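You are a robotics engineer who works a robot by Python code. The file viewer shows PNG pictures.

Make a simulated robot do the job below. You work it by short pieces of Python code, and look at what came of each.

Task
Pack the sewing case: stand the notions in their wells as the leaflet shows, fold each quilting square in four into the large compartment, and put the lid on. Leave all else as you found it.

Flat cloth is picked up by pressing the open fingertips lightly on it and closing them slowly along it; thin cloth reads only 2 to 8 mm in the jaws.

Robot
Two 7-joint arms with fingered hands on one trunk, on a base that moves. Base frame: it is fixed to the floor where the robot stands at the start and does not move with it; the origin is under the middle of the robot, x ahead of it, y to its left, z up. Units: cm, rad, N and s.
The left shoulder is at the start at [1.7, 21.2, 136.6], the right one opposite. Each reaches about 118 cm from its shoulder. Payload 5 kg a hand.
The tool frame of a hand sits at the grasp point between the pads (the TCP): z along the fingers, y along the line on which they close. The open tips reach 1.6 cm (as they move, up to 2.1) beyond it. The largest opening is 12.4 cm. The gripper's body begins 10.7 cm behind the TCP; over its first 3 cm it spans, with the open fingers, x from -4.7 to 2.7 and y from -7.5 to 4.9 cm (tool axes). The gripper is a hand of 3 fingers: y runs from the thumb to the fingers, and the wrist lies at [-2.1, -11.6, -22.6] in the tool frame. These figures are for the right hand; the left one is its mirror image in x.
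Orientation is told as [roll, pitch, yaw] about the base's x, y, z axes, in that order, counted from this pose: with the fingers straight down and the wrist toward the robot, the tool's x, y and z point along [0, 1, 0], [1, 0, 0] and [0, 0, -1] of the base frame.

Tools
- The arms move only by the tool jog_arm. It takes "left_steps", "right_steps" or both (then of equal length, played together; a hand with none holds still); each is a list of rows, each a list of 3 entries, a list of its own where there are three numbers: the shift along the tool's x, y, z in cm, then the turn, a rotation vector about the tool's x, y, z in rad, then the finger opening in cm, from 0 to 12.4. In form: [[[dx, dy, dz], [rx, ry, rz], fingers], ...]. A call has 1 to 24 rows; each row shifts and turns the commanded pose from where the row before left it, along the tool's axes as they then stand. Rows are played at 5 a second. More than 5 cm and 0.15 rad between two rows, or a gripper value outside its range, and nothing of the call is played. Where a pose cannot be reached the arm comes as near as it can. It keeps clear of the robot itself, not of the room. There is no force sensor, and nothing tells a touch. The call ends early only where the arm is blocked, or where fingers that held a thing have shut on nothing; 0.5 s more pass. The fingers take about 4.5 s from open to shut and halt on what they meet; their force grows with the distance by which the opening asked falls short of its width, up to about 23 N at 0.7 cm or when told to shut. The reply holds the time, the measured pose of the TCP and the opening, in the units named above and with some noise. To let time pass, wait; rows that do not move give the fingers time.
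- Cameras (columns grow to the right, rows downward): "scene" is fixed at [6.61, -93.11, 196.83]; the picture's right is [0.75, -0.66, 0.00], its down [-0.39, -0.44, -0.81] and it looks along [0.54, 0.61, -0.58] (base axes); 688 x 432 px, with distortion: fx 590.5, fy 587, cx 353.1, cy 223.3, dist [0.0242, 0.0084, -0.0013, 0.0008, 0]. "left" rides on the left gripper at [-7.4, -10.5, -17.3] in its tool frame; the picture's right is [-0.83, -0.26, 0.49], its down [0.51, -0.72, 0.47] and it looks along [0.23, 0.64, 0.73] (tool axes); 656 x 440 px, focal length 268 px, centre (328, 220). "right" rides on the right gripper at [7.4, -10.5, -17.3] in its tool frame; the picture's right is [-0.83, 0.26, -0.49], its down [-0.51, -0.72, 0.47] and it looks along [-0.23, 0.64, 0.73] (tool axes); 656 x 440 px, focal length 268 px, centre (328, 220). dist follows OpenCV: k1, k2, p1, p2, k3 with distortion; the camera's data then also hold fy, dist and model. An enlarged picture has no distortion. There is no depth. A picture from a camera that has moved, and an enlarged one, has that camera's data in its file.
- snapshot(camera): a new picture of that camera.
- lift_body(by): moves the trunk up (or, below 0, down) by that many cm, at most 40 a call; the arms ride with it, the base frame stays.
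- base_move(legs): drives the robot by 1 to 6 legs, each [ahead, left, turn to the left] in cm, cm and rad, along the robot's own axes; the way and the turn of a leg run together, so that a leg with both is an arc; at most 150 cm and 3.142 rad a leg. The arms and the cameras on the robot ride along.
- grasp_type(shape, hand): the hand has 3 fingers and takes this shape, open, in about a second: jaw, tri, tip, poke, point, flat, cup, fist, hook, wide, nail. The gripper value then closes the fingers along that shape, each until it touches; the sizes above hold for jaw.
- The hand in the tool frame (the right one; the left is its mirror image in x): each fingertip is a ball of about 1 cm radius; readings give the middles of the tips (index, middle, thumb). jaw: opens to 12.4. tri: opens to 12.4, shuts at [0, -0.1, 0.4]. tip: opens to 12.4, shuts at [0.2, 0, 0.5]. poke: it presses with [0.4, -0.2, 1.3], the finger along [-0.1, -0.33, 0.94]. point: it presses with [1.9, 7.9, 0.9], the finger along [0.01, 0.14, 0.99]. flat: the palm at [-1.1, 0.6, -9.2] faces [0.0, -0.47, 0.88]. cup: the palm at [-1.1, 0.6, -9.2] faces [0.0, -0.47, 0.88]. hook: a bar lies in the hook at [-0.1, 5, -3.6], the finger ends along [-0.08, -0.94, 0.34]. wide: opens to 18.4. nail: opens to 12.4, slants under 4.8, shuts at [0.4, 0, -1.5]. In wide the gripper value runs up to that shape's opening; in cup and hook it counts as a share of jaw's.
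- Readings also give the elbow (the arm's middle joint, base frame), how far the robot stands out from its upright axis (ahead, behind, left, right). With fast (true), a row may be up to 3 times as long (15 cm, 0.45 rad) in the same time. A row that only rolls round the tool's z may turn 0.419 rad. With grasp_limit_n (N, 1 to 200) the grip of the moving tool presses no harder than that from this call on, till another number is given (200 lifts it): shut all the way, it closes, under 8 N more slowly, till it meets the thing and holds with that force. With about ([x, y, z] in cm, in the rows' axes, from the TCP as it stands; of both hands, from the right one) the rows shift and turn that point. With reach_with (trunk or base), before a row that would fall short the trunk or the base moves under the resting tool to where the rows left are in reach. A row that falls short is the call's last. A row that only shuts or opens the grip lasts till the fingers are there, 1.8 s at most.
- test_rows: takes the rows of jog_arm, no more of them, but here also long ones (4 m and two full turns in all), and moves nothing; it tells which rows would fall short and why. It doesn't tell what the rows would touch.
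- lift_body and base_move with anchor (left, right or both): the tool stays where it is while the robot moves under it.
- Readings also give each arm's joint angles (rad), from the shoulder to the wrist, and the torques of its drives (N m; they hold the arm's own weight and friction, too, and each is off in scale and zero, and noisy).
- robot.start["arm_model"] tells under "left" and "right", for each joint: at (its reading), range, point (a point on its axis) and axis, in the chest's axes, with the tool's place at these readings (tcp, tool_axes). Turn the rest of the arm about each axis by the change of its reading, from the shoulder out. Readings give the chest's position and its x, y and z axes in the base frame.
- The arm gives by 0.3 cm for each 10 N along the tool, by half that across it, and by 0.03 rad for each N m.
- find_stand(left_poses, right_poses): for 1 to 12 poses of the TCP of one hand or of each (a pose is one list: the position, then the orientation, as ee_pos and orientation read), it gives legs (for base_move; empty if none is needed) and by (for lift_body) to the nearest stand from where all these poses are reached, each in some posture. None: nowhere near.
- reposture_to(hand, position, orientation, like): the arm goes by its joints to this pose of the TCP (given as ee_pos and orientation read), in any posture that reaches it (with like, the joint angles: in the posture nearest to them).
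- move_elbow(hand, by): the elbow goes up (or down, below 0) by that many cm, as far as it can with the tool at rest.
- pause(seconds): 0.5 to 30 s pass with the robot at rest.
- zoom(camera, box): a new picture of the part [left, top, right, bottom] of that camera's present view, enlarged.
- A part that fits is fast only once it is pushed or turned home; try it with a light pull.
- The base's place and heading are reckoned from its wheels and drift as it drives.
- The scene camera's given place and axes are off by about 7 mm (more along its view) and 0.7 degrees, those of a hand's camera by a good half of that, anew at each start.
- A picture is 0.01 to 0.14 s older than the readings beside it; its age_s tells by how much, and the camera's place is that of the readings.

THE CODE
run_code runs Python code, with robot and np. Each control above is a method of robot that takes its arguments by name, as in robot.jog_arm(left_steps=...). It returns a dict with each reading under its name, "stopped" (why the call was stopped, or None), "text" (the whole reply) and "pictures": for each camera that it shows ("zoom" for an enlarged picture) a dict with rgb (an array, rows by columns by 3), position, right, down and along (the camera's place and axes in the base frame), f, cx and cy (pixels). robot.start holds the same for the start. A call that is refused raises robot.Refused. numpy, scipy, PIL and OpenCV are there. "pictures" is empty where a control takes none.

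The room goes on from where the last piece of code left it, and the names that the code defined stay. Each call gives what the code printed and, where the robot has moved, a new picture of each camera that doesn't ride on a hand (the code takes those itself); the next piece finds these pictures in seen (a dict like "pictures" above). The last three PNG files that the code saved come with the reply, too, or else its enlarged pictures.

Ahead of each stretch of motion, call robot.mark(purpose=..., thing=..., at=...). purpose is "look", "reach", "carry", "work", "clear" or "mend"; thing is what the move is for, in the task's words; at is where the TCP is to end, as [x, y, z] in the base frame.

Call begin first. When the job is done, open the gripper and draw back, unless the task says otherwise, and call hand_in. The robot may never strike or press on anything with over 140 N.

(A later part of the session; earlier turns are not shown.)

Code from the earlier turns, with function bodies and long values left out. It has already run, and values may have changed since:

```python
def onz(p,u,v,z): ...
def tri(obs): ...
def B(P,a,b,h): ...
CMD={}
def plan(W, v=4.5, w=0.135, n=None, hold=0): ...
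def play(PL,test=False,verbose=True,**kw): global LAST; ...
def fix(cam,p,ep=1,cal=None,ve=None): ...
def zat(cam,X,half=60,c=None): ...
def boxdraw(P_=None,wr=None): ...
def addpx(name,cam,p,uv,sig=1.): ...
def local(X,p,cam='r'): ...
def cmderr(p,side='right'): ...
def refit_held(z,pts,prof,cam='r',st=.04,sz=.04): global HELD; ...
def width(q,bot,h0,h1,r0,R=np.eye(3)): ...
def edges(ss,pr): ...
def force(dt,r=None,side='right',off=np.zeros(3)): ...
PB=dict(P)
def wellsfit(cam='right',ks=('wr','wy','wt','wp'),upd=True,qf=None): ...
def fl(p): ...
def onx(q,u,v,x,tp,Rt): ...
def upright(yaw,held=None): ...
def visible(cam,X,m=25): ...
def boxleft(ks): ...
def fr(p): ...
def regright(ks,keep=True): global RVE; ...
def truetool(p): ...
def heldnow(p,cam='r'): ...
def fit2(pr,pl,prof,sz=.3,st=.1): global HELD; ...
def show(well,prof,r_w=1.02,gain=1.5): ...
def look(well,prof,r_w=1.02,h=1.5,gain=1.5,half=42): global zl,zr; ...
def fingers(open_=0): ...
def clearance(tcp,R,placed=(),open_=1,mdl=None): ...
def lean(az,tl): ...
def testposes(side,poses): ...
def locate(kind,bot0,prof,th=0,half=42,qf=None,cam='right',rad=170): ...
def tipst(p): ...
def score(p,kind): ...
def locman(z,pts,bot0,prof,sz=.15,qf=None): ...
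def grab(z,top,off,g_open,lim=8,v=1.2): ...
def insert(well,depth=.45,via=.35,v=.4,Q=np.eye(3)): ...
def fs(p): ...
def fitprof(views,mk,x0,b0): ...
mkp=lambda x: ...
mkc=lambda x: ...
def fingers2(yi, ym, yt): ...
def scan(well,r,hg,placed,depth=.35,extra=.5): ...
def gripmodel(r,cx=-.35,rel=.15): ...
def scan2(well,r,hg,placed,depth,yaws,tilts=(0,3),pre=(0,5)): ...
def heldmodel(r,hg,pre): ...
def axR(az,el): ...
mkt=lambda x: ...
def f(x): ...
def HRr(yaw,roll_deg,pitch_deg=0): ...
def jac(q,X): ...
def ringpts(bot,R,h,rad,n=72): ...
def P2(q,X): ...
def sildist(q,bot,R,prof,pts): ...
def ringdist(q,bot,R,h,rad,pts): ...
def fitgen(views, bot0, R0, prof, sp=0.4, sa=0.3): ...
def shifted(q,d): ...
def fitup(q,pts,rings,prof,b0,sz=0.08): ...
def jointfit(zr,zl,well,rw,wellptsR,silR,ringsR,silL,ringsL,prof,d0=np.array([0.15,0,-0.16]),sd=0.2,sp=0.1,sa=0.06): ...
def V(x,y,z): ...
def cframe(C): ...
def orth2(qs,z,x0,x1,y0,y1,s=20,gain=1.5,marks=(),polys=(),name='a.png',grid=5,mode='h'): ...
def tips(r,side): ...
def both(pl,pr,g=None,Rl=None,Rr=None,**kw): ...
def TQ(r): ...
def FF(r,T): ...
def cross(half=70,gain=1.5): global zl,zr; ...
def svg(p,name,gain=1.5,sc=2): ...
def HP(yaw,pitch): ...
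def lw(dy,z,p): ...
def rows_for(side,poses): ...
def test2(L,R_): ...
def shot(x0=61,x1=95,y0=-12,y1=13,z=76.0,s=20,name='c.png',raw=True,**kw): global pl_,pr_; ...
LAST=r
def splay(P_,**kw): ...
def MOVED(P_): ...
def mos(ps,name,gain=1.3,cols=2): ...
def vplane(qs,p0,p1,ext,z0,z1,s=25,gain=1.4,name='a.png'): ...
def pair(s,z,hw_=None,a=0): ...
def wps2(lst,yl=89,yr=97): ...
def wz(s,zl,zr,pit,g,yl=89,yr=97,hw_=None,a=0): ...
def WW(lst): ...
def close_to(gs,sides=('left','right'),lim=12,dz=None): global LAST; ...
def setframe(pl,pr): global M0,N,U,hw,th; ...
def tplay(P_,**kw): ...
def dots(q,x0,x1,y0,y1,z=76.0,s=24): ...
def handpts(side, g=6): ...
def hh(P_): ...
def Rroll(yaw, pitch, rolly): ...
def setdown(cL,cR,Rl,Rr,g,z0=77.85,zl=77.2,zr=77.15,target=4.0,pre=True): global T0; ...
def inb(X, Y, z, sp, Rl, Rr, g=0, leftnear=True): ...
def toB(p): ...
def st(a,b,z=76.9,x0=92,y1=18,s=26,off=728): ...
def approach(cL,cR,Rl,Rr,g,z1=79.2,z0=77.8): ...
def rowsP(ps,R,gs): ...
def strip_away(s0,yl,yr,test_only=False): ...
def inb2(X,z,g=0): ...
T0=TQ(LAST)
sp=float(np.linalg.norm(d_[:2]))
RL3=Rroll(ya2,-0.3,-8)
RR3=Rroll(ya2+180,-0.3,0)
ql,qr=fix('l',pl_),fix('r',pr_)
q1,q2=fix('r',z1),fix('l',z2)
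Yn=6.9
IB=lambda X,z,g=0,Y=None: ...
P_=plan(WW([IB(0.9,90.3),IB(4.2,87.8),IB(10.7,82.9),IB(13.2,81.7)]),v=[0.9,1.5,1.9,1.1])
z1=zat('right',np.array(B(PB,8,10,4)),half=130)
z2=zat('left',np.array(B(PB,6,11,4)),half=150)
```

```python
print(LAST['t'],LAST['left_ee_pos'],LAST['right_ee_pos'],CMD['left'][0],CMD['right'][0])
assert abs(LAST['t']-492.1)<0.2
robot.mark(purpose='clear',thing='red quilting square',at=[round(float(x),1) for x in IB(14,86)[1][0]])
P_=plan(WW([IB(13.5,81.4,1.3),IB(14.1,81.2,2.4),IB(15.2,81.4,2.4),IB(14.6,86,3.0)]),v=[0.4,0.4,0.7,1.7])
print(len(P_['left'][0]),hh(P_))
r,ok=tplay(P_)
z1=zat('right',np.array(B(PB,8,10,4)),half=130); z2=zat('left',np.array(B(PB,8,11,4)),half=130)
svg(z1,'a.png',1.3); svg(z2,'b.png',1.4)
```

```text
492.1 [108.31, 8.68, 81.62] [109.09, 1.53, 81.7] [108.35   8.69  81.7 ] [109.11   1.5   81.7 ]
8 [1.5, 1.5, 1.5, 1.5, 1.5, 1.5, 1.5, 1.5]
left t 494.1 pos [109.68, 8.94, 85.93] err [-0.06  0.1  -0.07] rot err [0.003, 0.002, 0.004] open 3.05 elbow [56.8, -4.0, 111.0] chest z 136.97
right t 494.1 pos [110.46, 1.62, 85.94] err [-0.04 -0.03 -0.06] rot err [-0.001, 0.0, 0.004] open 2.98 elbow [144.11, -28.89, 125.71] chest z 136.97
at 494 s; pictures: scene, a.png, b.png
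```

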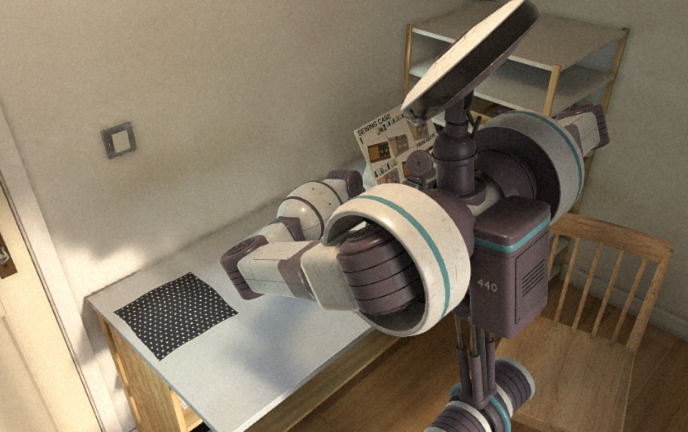

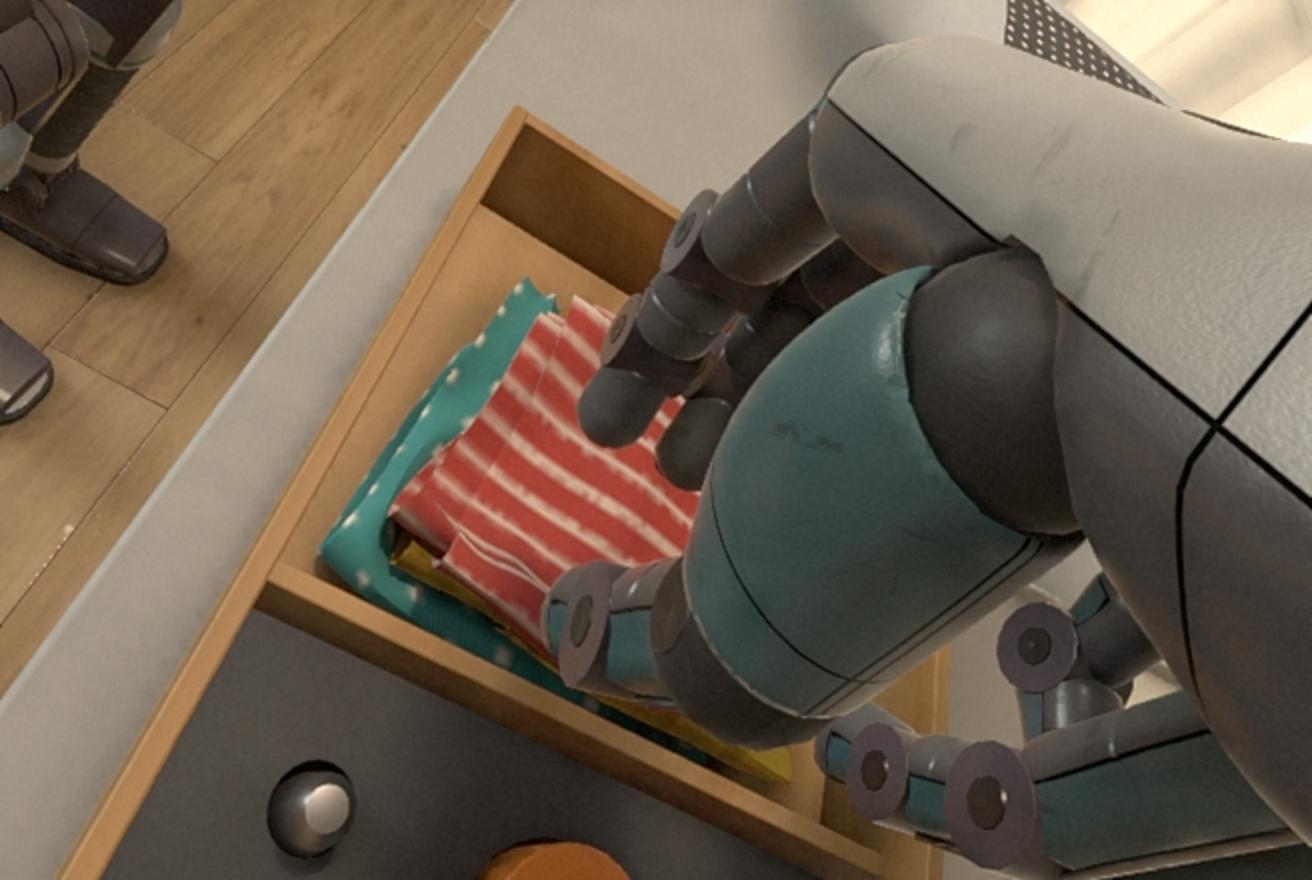

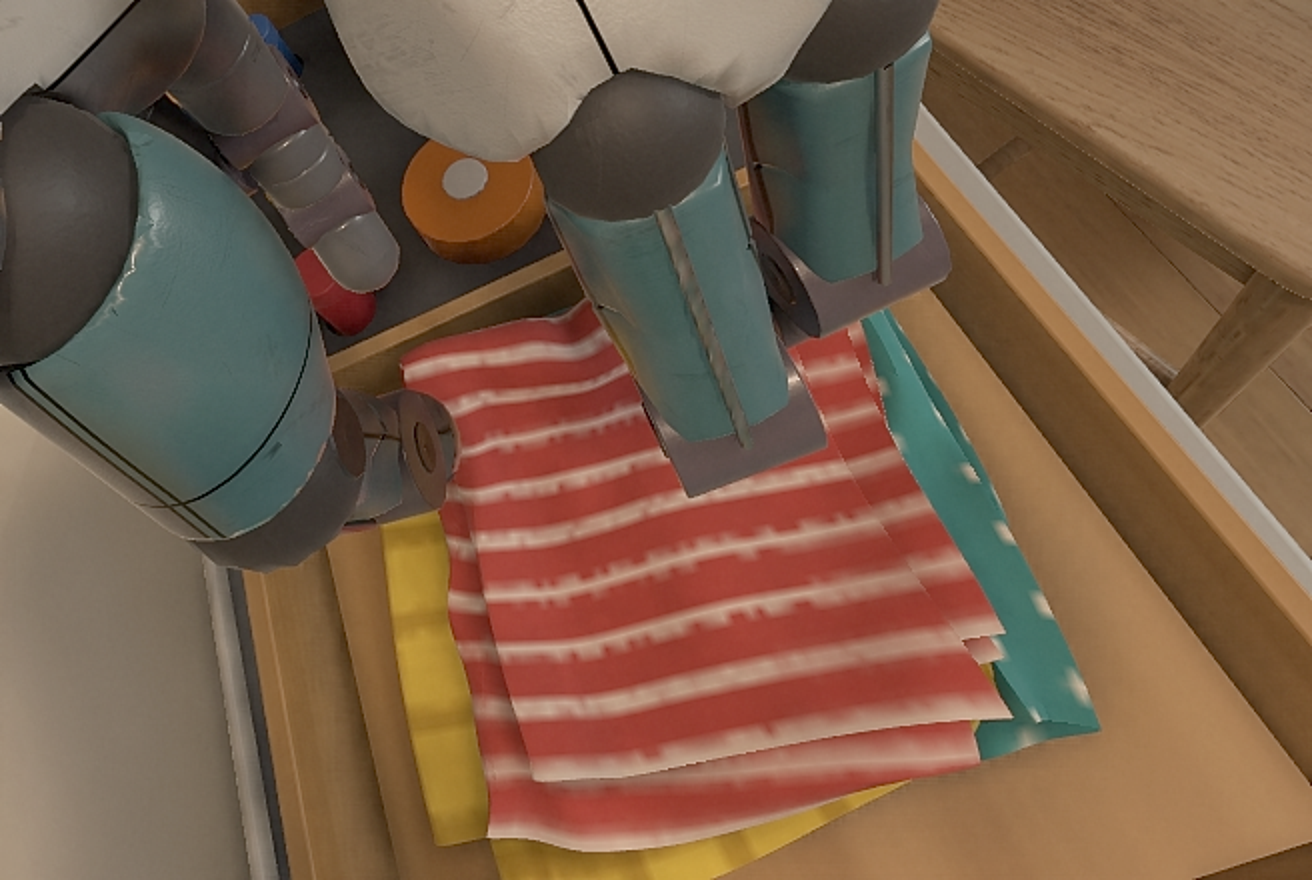

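```python
q1,q2=fix('r',z1),fix('l',z2)
for nm,a,b in [('teal corner',(527,279),(1100,730)),('red outer hem corner',(574,297),(1012,717)),('red inner',(541,315),(1003,633))]:
    X,e=tri([(q1,a[0]/2,a[1]/2),(q2,b[0]/2,b[1]/2)]); print(nm,np.round(toB(X),2),e)
RL=HP(91,0); RR=HP(96,0)
Wa={'left':[(V(101,11,89),Rroll(12,0,-5),3.0),(V(84,14,90),HP(45,0),3.0)],'right':[(V(111,3,89.5),HP(178,0),3.0),(V(104,11,90.5),HP(145,0),3.0)]}
Wb={'left':[(V(61,20,88),HP(70,0),3.5),(V(39.6,25,84),RL,4.0)],'right':[(V(83,19,89),HP(119,0),3.5),(V(60.1,26.5,84),RR,4.0)]}
P_=plan({s:Wa[s]+Wb[s] for s in Wa},v=4.5); print(len(P_['left'][0]),hh(P_))
play(P_,test=True)
```

```text
teal corner [ 3.   3.9 77.5] [0.2, 0.2]
red outer hem corner [ 3.7  5.5 78.8] [0.18, 0.18]
red inner [ 5.   4.7 78.7] [0.17, 0.17]
19 [1.7, 2.6, 3.5, 3.5, 4.8, 6.8, 8.7, 9.6, 10.2, 10.9, 11.7, 12.5, 10.8, 8.8, 6.9, 5.0, 3.2, 1.4, 0.7]
every row is in reach
left fingertips at the last pose, as now bent (base frame): [[39.7, 27.5, 83.5], [38.3, 24.6, 89.7], [39.6, 22.4, 83.7]]
right fingertips at the last pose, as now bent (base frame): [[59.0, 28.8, 83.6], [61.4, 29.2, 83.6], [60.3, 24.0, 83.8]]
at 494 s; pictures: scene
```

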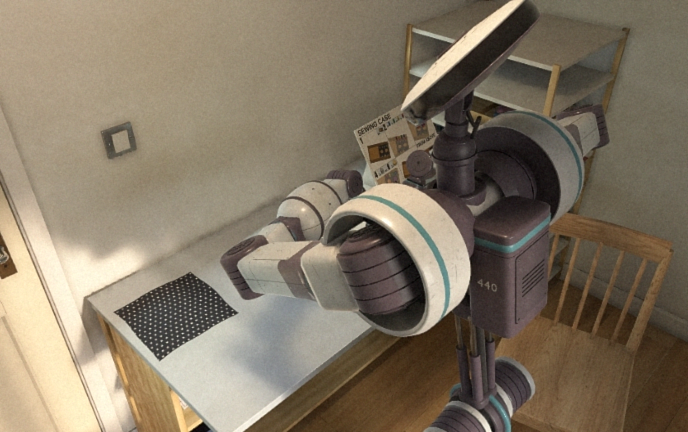

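```python
robot.mark(purpose='reach',thing='black quilting square',at=[59.9,31.3,77.2])
r,ok=splay(P_)
shot(32,68,12,48,z=75.9,s=18)
```

```text
left t 498.4 pos [39.52, 24.99, 84.07] err [-0.08 -0.01  0.07] rot err [-0.001, -0.004, -0.0] open 3.95 elbow [17.82, -25.11, 116.41] chest z 136.96
right t 498.4 pos [60.1, 26.57, 84.09] err [0.   0.07 0.09] rot err [-0.001, 0.005, -0.002] open 3.98 elbow [101.61, -6.9, 102.79] chest z 136.96
at 498 s; pictures: scene, a.png, b.png, c.png
```

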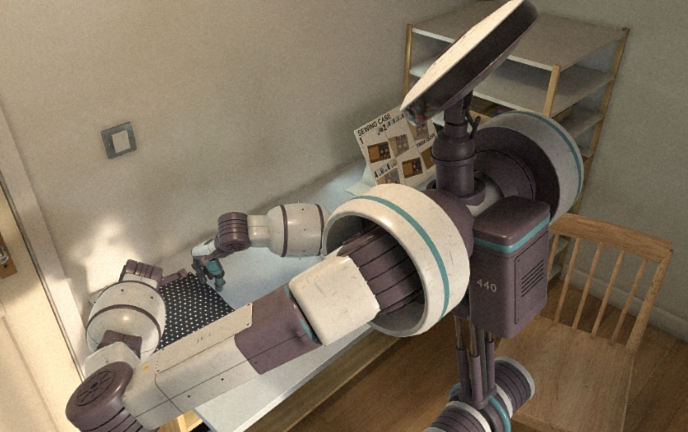

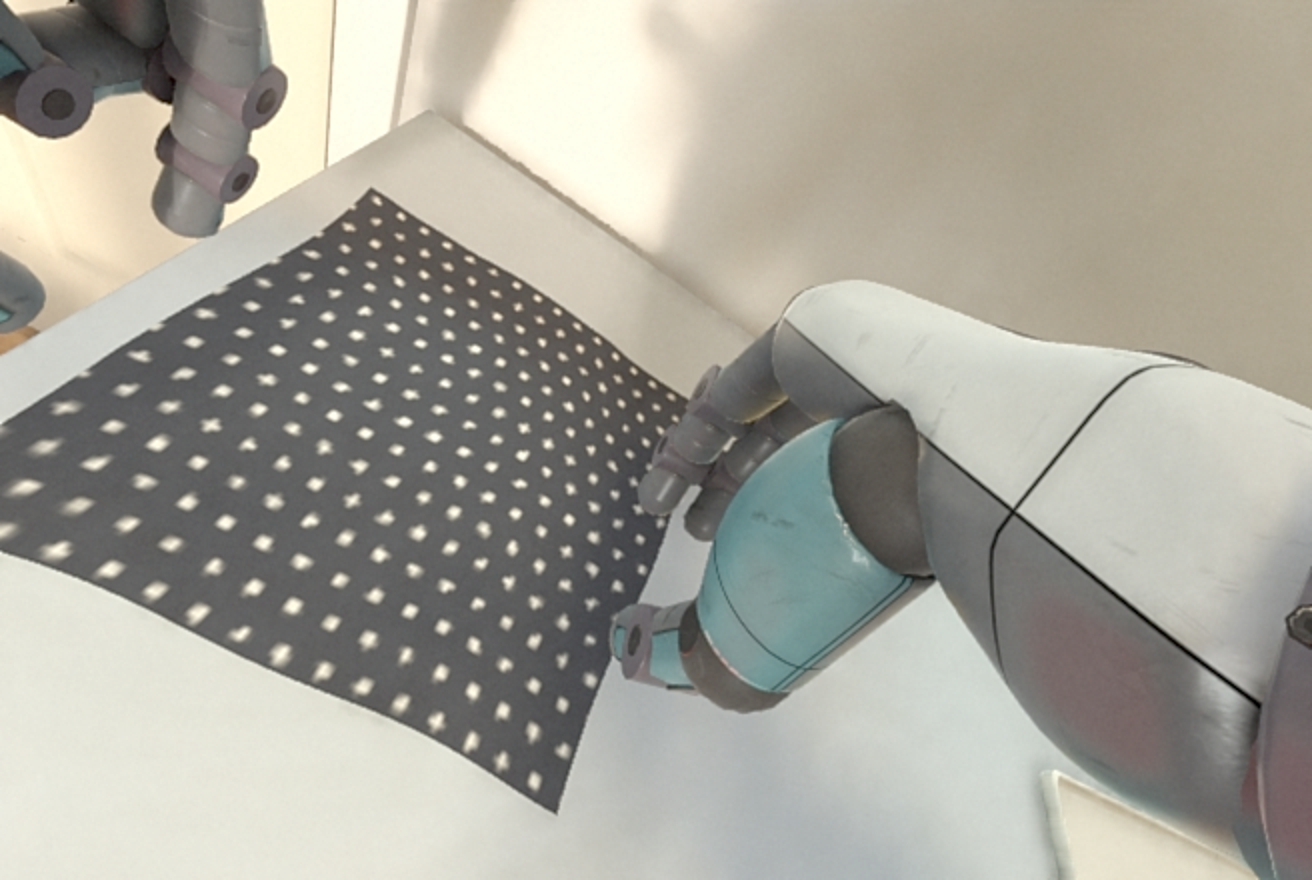

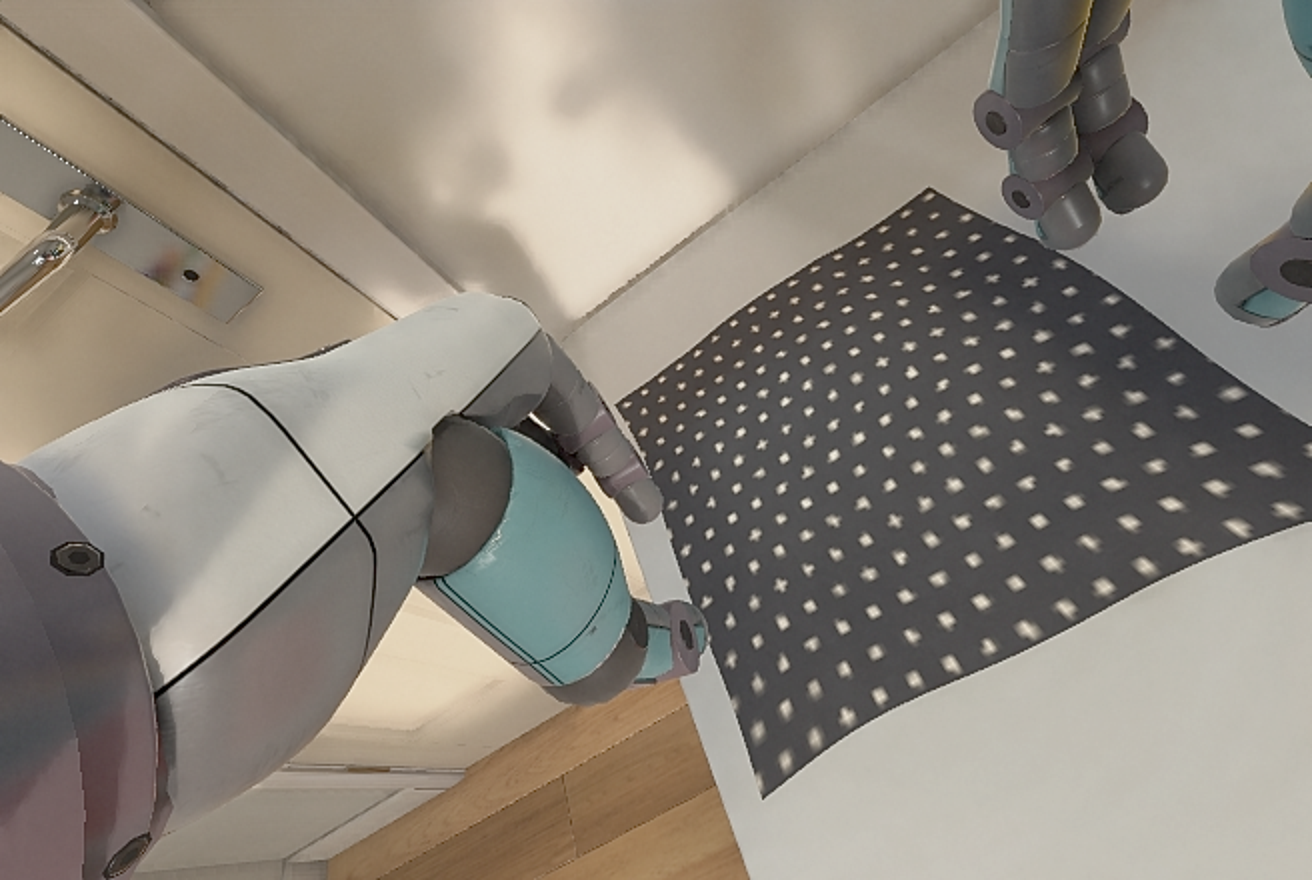

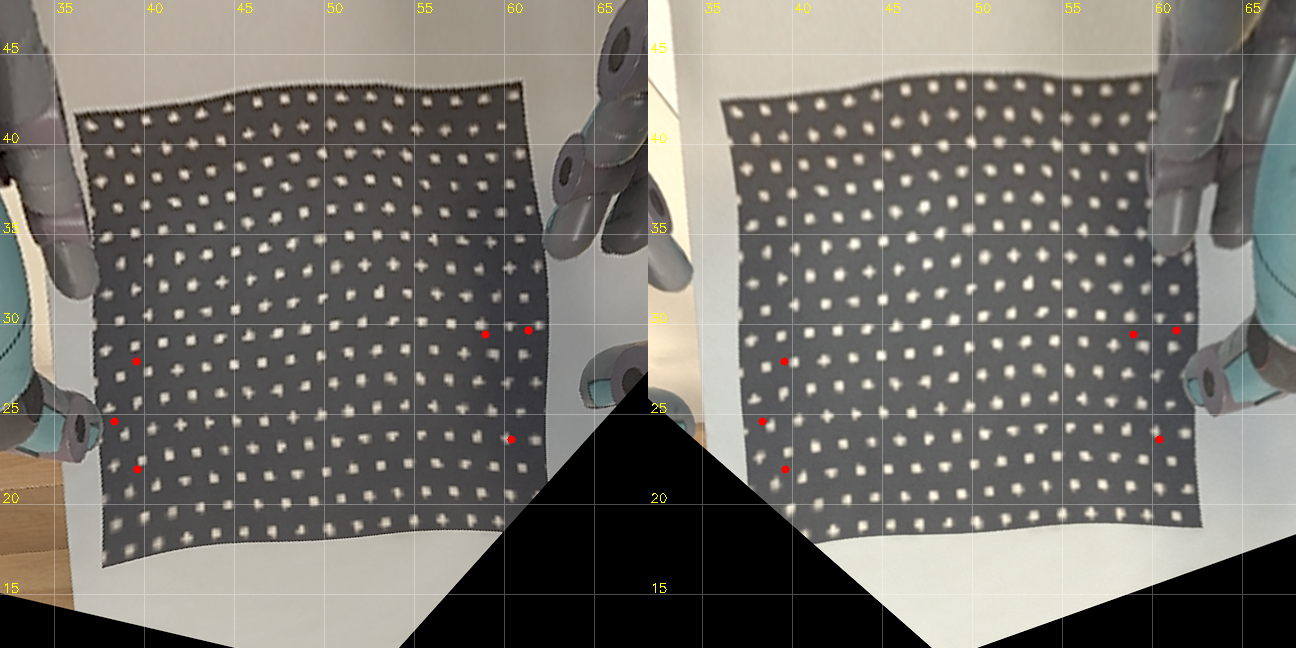

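```python
midL=V(39.5,29.5,0); midR=V(59.95,31.35,0)
RL=HP(91,-0.5); RR=HP(96,-0.5)
cL=midL+V(0,0.2,0); cR=midR+V(-0.03,0.3,0)
g=3.45
r,ok=approach(cL,cR,RL,RR,g)
r,F=setdown(cL,cR,RL,RR,g,zl=77.08,zr=77.2,pre=False)
print(tips(r,'left'),tips(r,'right'))
shot(32,68,12,48,z=75.9,s=18,raw=False)
```

```text
left t 500.1 pos [39.47, 29.75, 77.84] err [-0.03  0.05  0.04] rot err [0.002, -0.002, -0.0] open 3.65 elbow [21.91, -21.11, 113.52] chest z 137.01
right t 500.1 pos [59.83, 31.68, 77.86] err [-0.09  0.03  0.06] rot err [0.002, -0.002, 0.0] open 3.6 elbow [98.21, -6.5, 103.2] chest z 137.01
left t 501.1 pos [39.46, 29.77, 77.28] err [-0.04  0.07  0.2 ] rot err [0.004, -0.002, -0.0] open 3.67 elbow [22.09, -21.1, 113.2] chest z 137.03
right t 501.1 pos [59.89, 31.67, 77.34] err [-0.03  0.02  0.14] rot err [0.002, -0.002, -0.002] open 3.6 elbow [98.01, -6.61, 103.11] chest z 137.03
{'left': array([-0.1, -0.6,  3.7]), 'right': array([0.7, 0. , 2.5])}
[[-0.18, 2.75, 0.55], [1.22, -0.4, -5.6], [0.1, -2.83, 0.3]] [[0.98, 2.74, 0.51], [-1.66, 2.89, 0.53], [-0.04, -2.82, 0.27]]
[array([39.59, 32.52, 76.71]), array([38.25, 29.4 , 82.88]), array([39.41, 26.94, 77.  ])] [array([58.63, 34.29, 76.81]), array([61.24, 34.71, 76.78]), array([60.22, 28.87, 77.09])]
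at 501 s; pictures: scene, c.png
```

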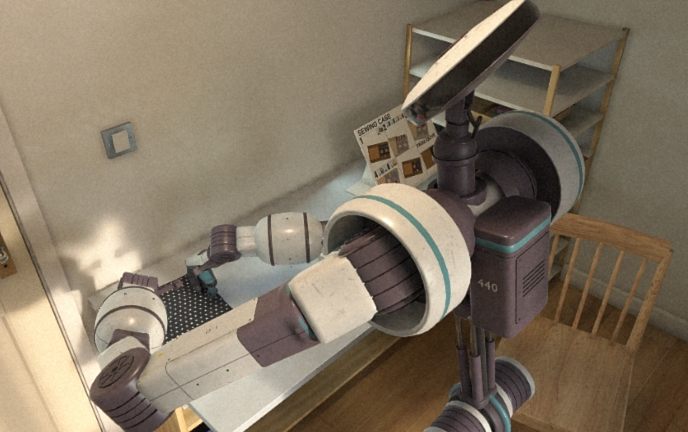

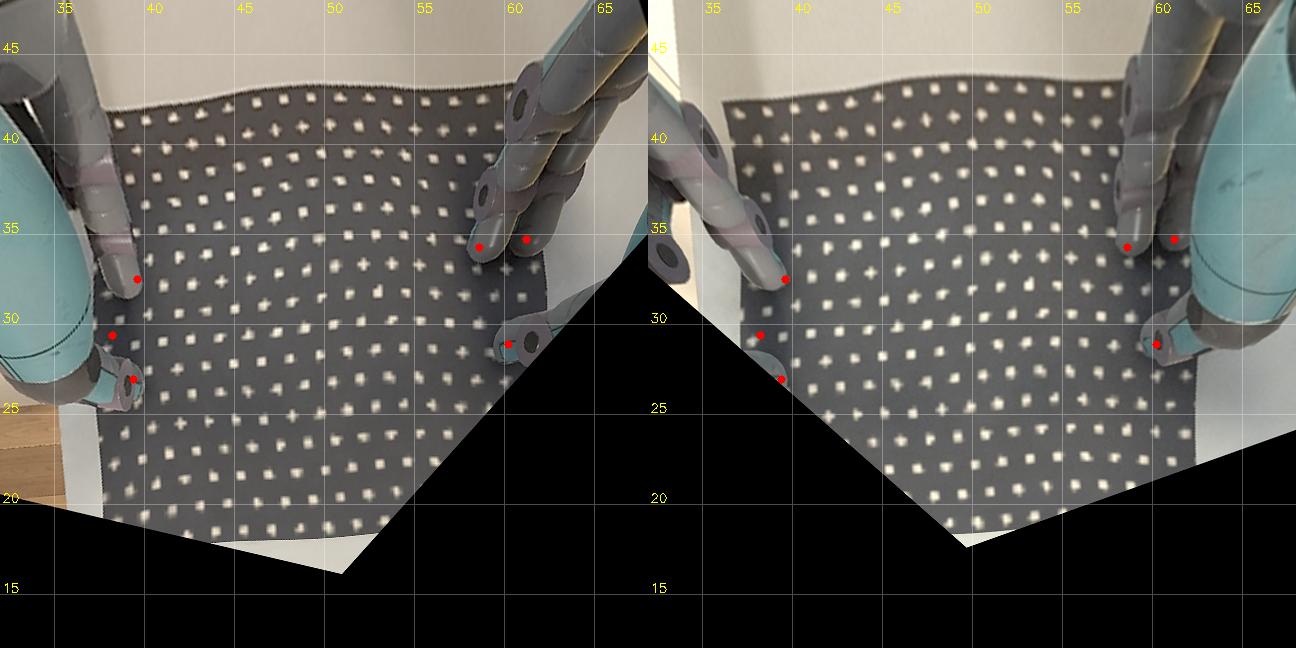

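```python
robot.mark(purpose='work',thing='black quilting square',at=[59.9,31.6,77.2])
r=close_to([3.45,3.1,2.75,2.4,2.05],sides=('right',),dz={'right':[0.12,0.0,0.0,0.0,0.0]})
print(FF(r,T0))
shot(32,68,12,48,z=75.9,s=18,raw=True)
```

```text
right t 503.0 open 1.88 [[0.81, 1.91, 0.49], [-1.49, 2.01, 0.54], [0.07, -1.78, 0.33]] [59.87, 31.64, 77.32] None
{'left': array([ 0.2, -0.5,  4.3]), 'right': array([-0.3, -0.8,  5.4])}
at 503 s; pictures: scene, a.png, b.png, c.png
```

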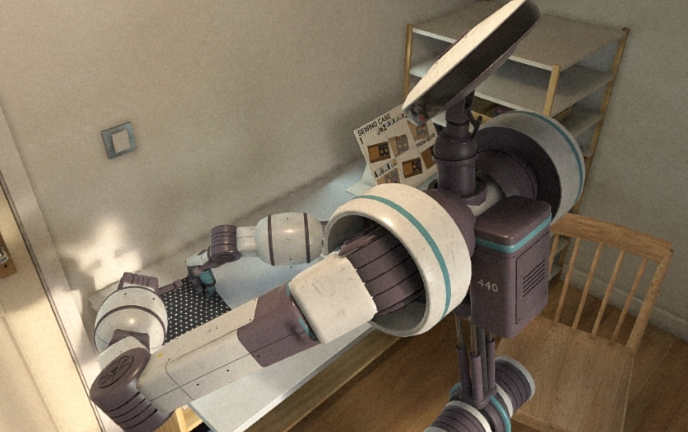

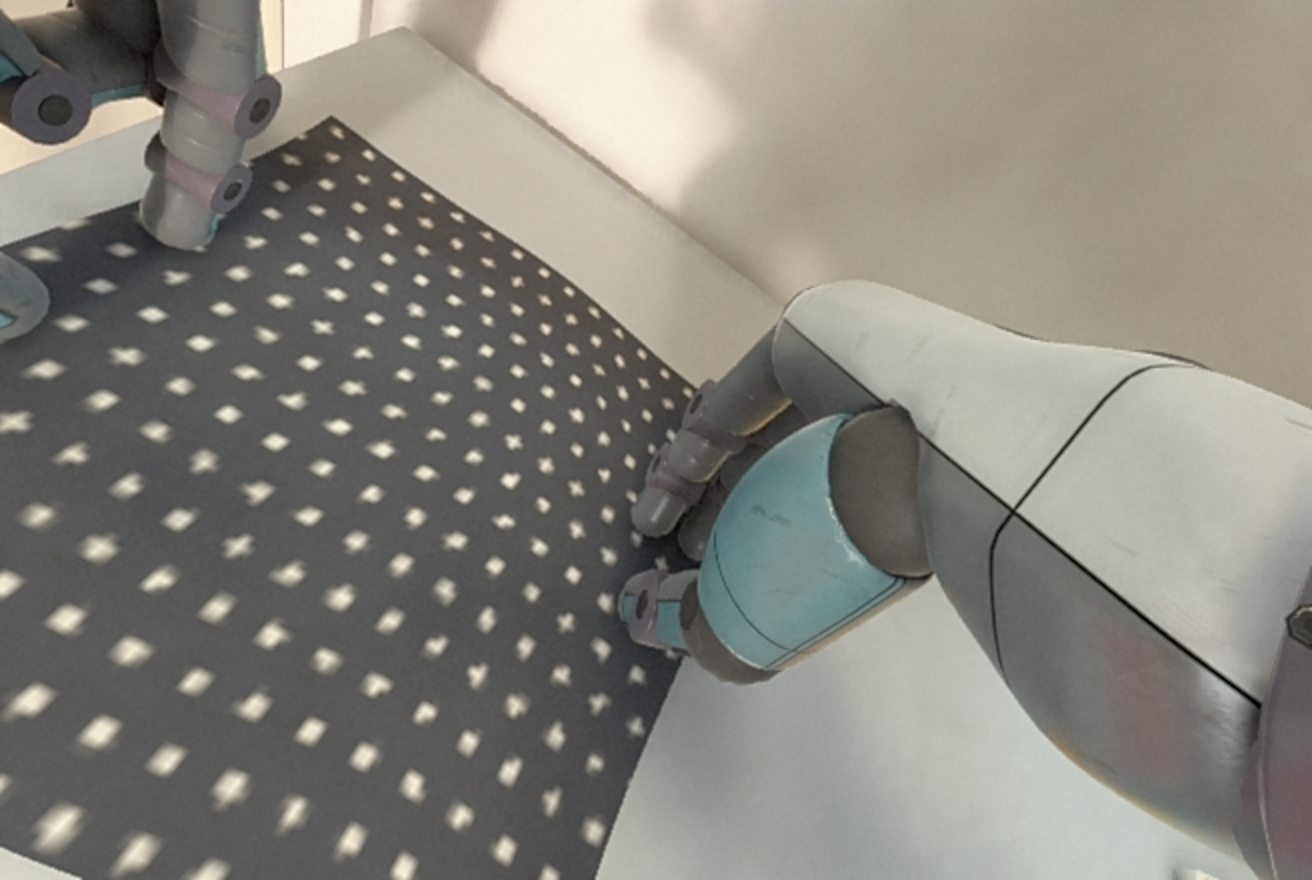

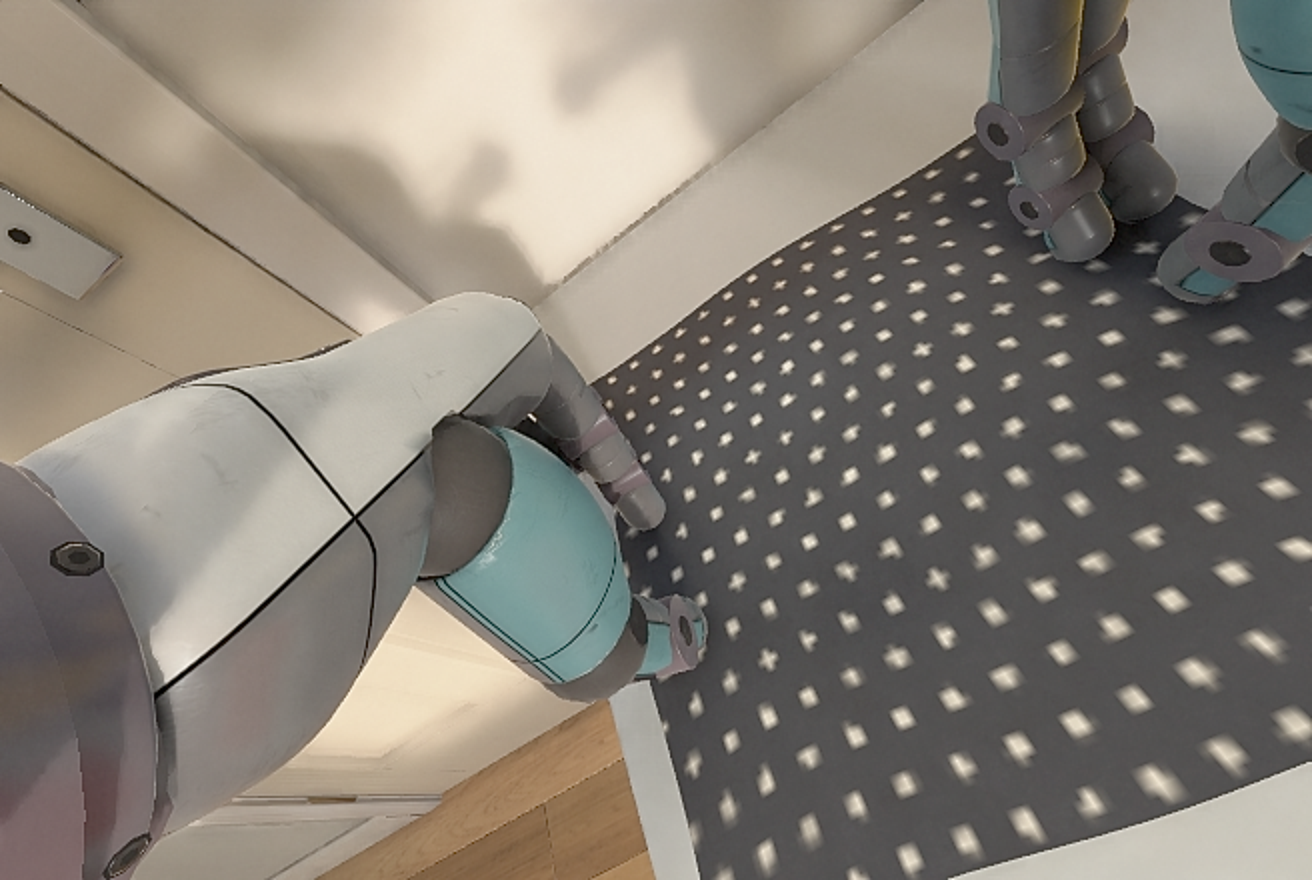

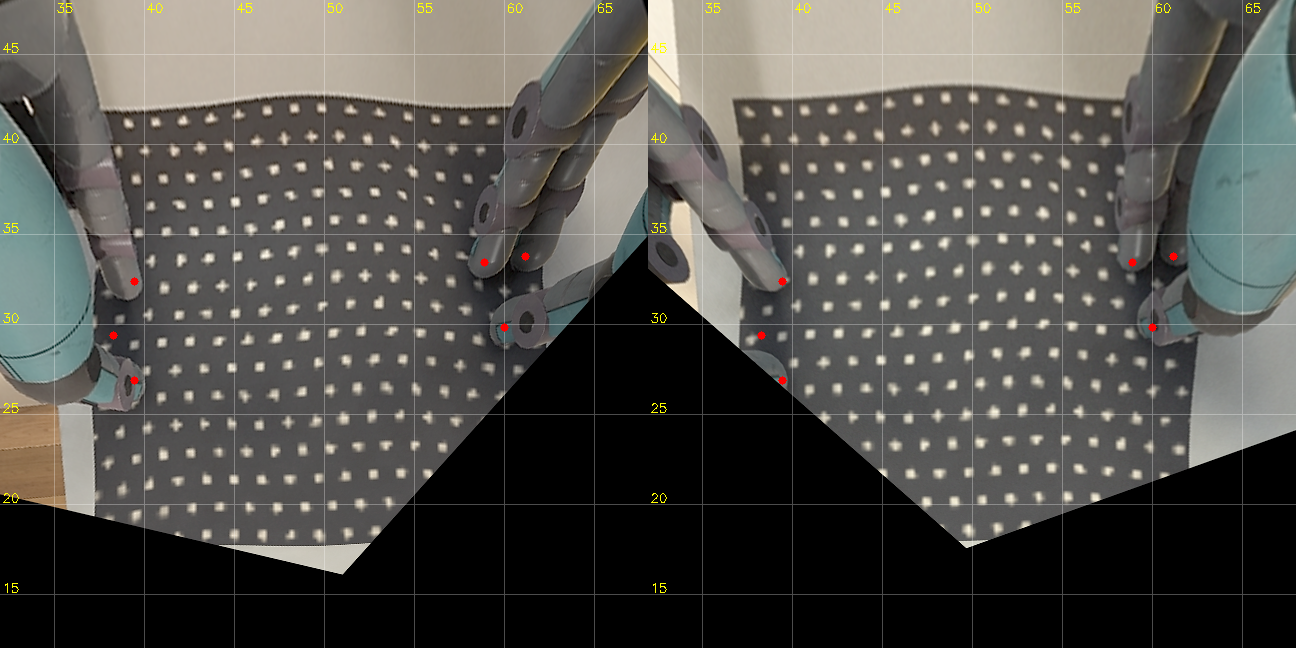

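```python
robot.mark(purpose='mend',thing='black quilting square',at=[59.9,30.5,77.1])
RR=HP(94,0.2); cR=V(59.9,30.5,0); g=3.45
p0=CMD['right'][0].copy()
r,ok=splay(plan({'right':[(V(p0[0],p0[1],77.8),CMD['right'][1],2.05),(cR+V(0,0,77.95),RR,g),(cR+V(0,0,77.75),RR,g)]},v=0.4,n=7))
Tr=TQ(LAST); T0['right']=Tr['right']
r,ok=splay(plan({'right':[(cR+V(0,0,77.05),RR,g)]},v=0.35))
print(FF(r,T0),r['right_fingertips'],tips(r,'right'),hh({'left':([CMD['left'][0]],[CMD['left'][1]],[3.4])}))
shot(32,68,12,48,z=75.9,s=18,raw=False)
```

```text
right t 504.8 pos [59.87, 30.45, 77.91] err [-0.03 -0.05  0.16] rot err [-0.001, 0.003, 0.001] open 3.4 elbow [98.72, -6.98, 102.7] chest z 137.01
right t 505.6 pos [59.82, 30.49, 77.34] err [-0.08 -0.01  0.29] rot err [-0.002, 0.003, 0.001] open 3.45 elbow [98.49, -7.12, 102.6] chest z 137.02
{'left': array([-1. , -0.7,  4.6]), 'right': array([0.4, 0.2, 2.9])} [[0.81, 2.6, 0.49], [-1.55, 2.65, 0.52], [-0.09, -2.82, 0.35]] [array([58.83, 33.03, 76.86]), array([61.18, 33.24, 76.83]), array([60.11, 27.68, 76.98])] [0.2]
at 506 s; pictures: scene, c.png
```

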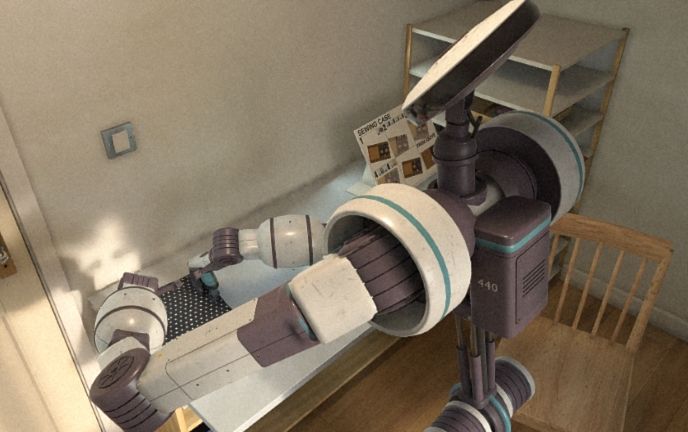

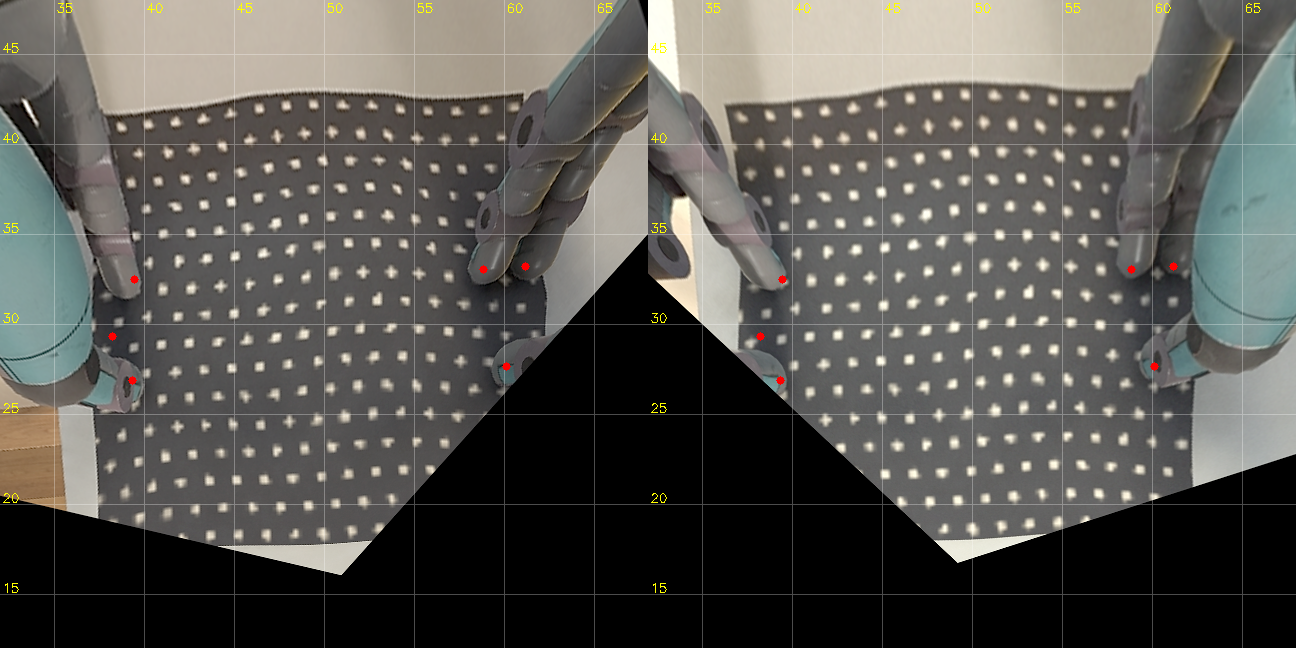

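```python
robot.mark(purpose='work',thing='black quilting square',at=[59.9,30.5,77.1])
r=close_to([3.1,2.75,2.4],dz={'left':[0.07,0.03,0.02],'right':[0.0,0,0]})
print(FF(r,T0))
shot(32,68,12,48,z=75.9,s=18,raw=True)
```

```text
left t 507.2 open 2.25 [[-0.14, 2.07, 0.52], [1.36, -0.51, -5.74], [0.02, -2.17, 0.35]] [39.48, 29.69, 77.29] None
right t 507.2 open 2.42 [[0.79, 2.26, 0.55], [-1.55, 2.15, 0.57], [0.06, -2.13, 0.26]] [59.82, 30.51, 77.35] None
{'left': array([-0.1, -2.1,  6.1]), 'right': array([0.2, 1.1, 4.3])}
at 507 s; pictures: scene, a.png, b.png, c.png
```

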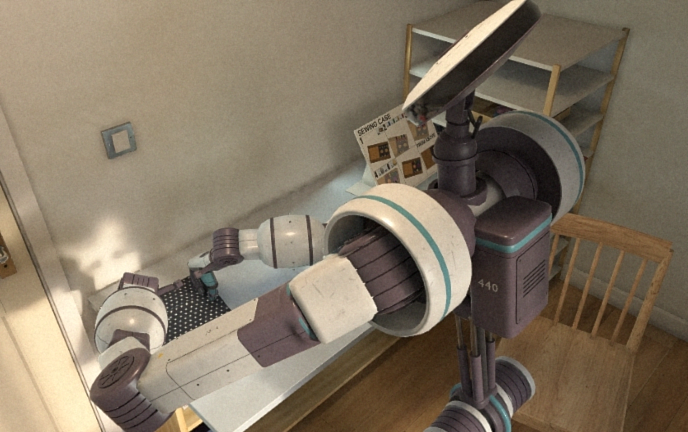

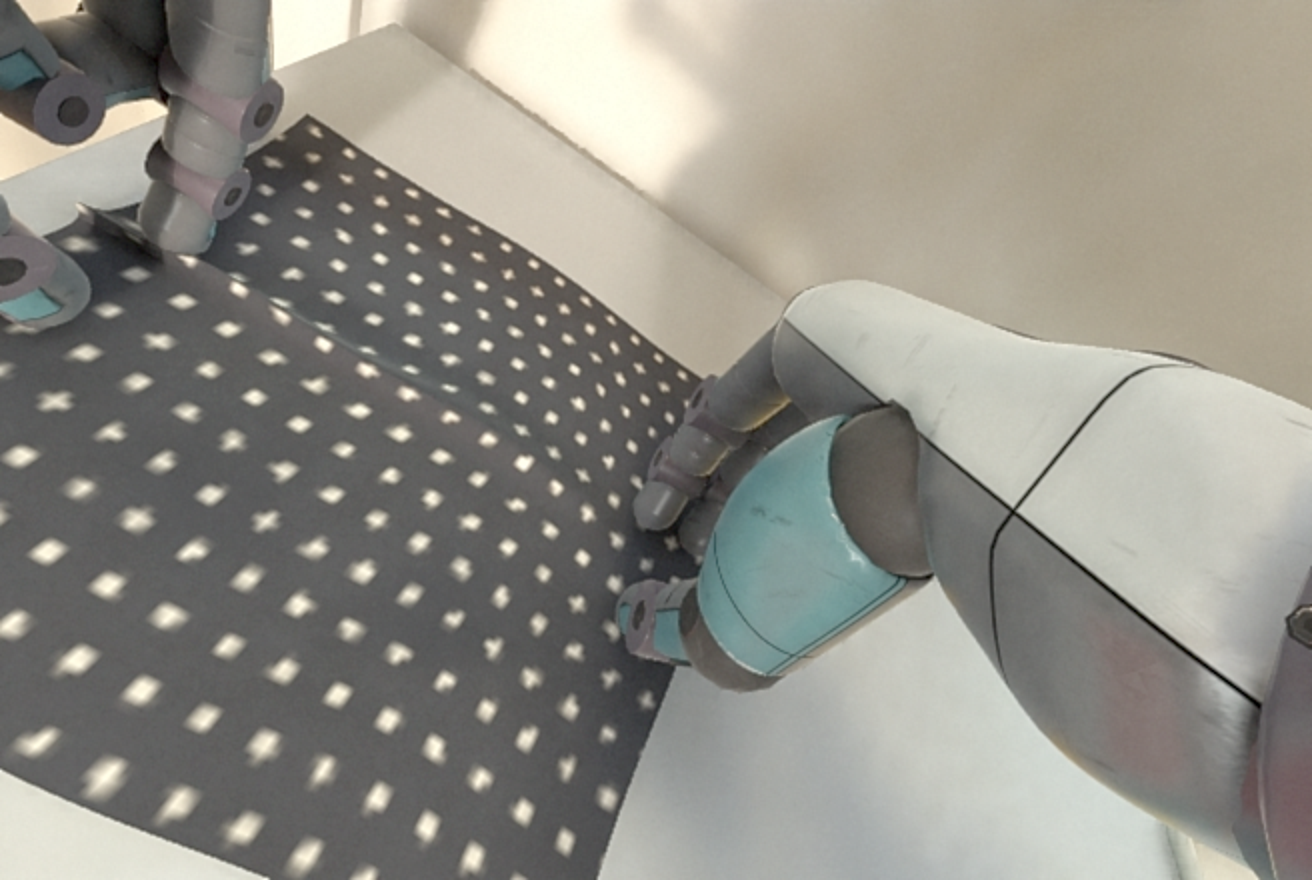

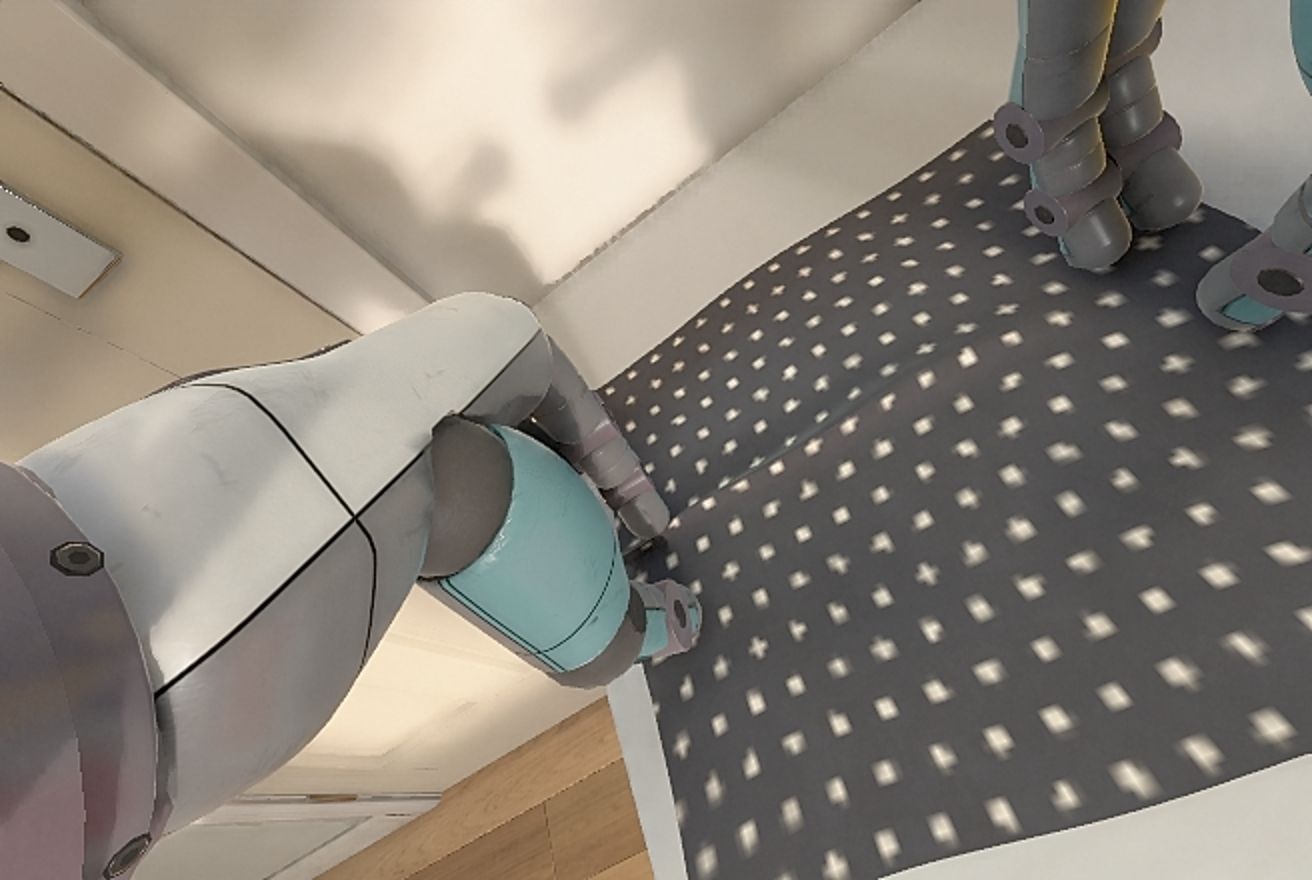

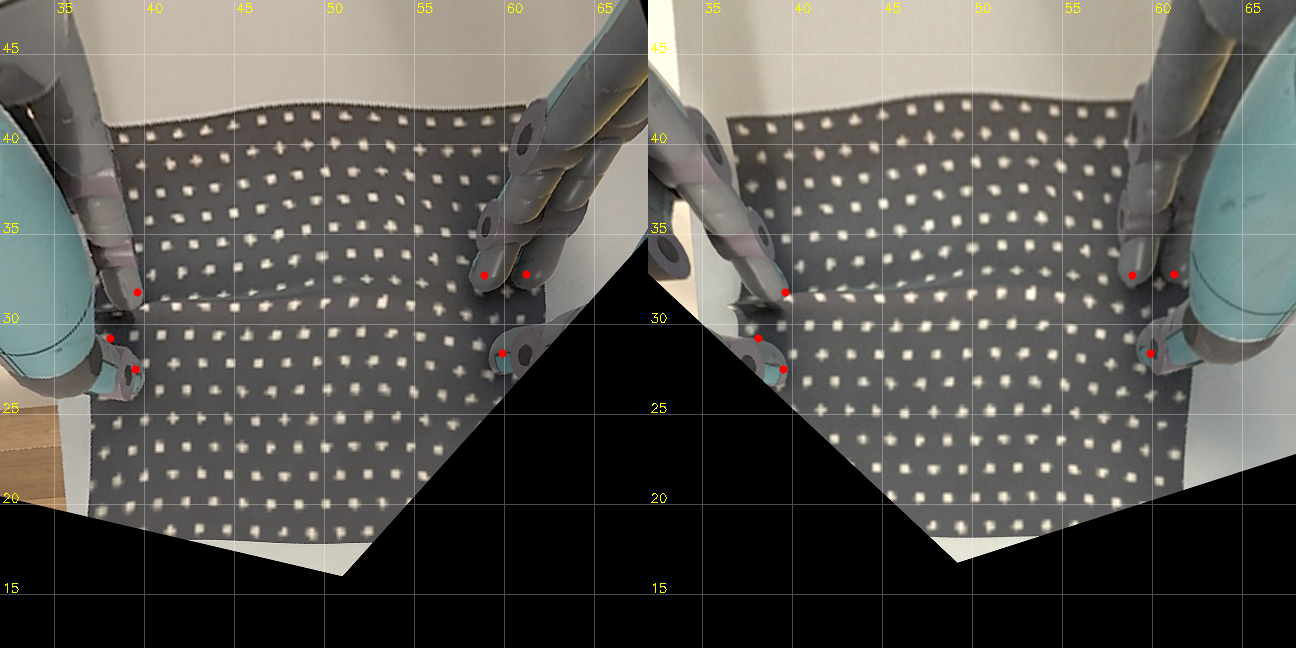

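```python
robot.mark(purpose='mend',thing='black quilting square',at=[59.9,30.1,77.1])
pl0=CMD['left'][0].copy(); pr0=CMD['right'][0].copy()
RR=HP(94,1.0)
r,ok=splay(plan({'left':[(V(pl0[0],pl0[1],77.85),RL,2.4),(V(pl0[0],29.45,77.85),RL,2.0)],'right':[(V(pr0[0],pr0[1],77.85),HP(94,0.6),2.4),(V(pr0[0],30.1,77.85),RR,2.0)]},v=0.4))
print(r['left_fingertips'],r['right_fingertips'])
shot(32,68,12,48,z=75.9,s=18,raw=False)
cross(half=60,gain=1.6)
```

```text
left t 509.8 pos [39.53, 29.47, 77.9] err [0.03 0.02 0.05] rot err [0.002, -0.002, -0.0] open 1.82 elbow [21.69, -21.28, 113.41] chest z 136.99
right t 509.8 pos [59.9, 30.18, 77.89] err [0.   0.08 0.04] rot err [-0.006, 0.003, 0.002] open 2.0 elbow [98.89, -7.3, 102.4] chest z 136.99
[[-0.16, 2.06, 0.49], [1.34, -0.46, -5.67], [-0.01, -2.05, 0.35]] [[0.76, 1.88, 0.39], [-1.67, 1.86, 0.47], [-0.01, -2.1, 0.42]]
at 510 s; pictures: scene, c.png, a.png, b.png
```

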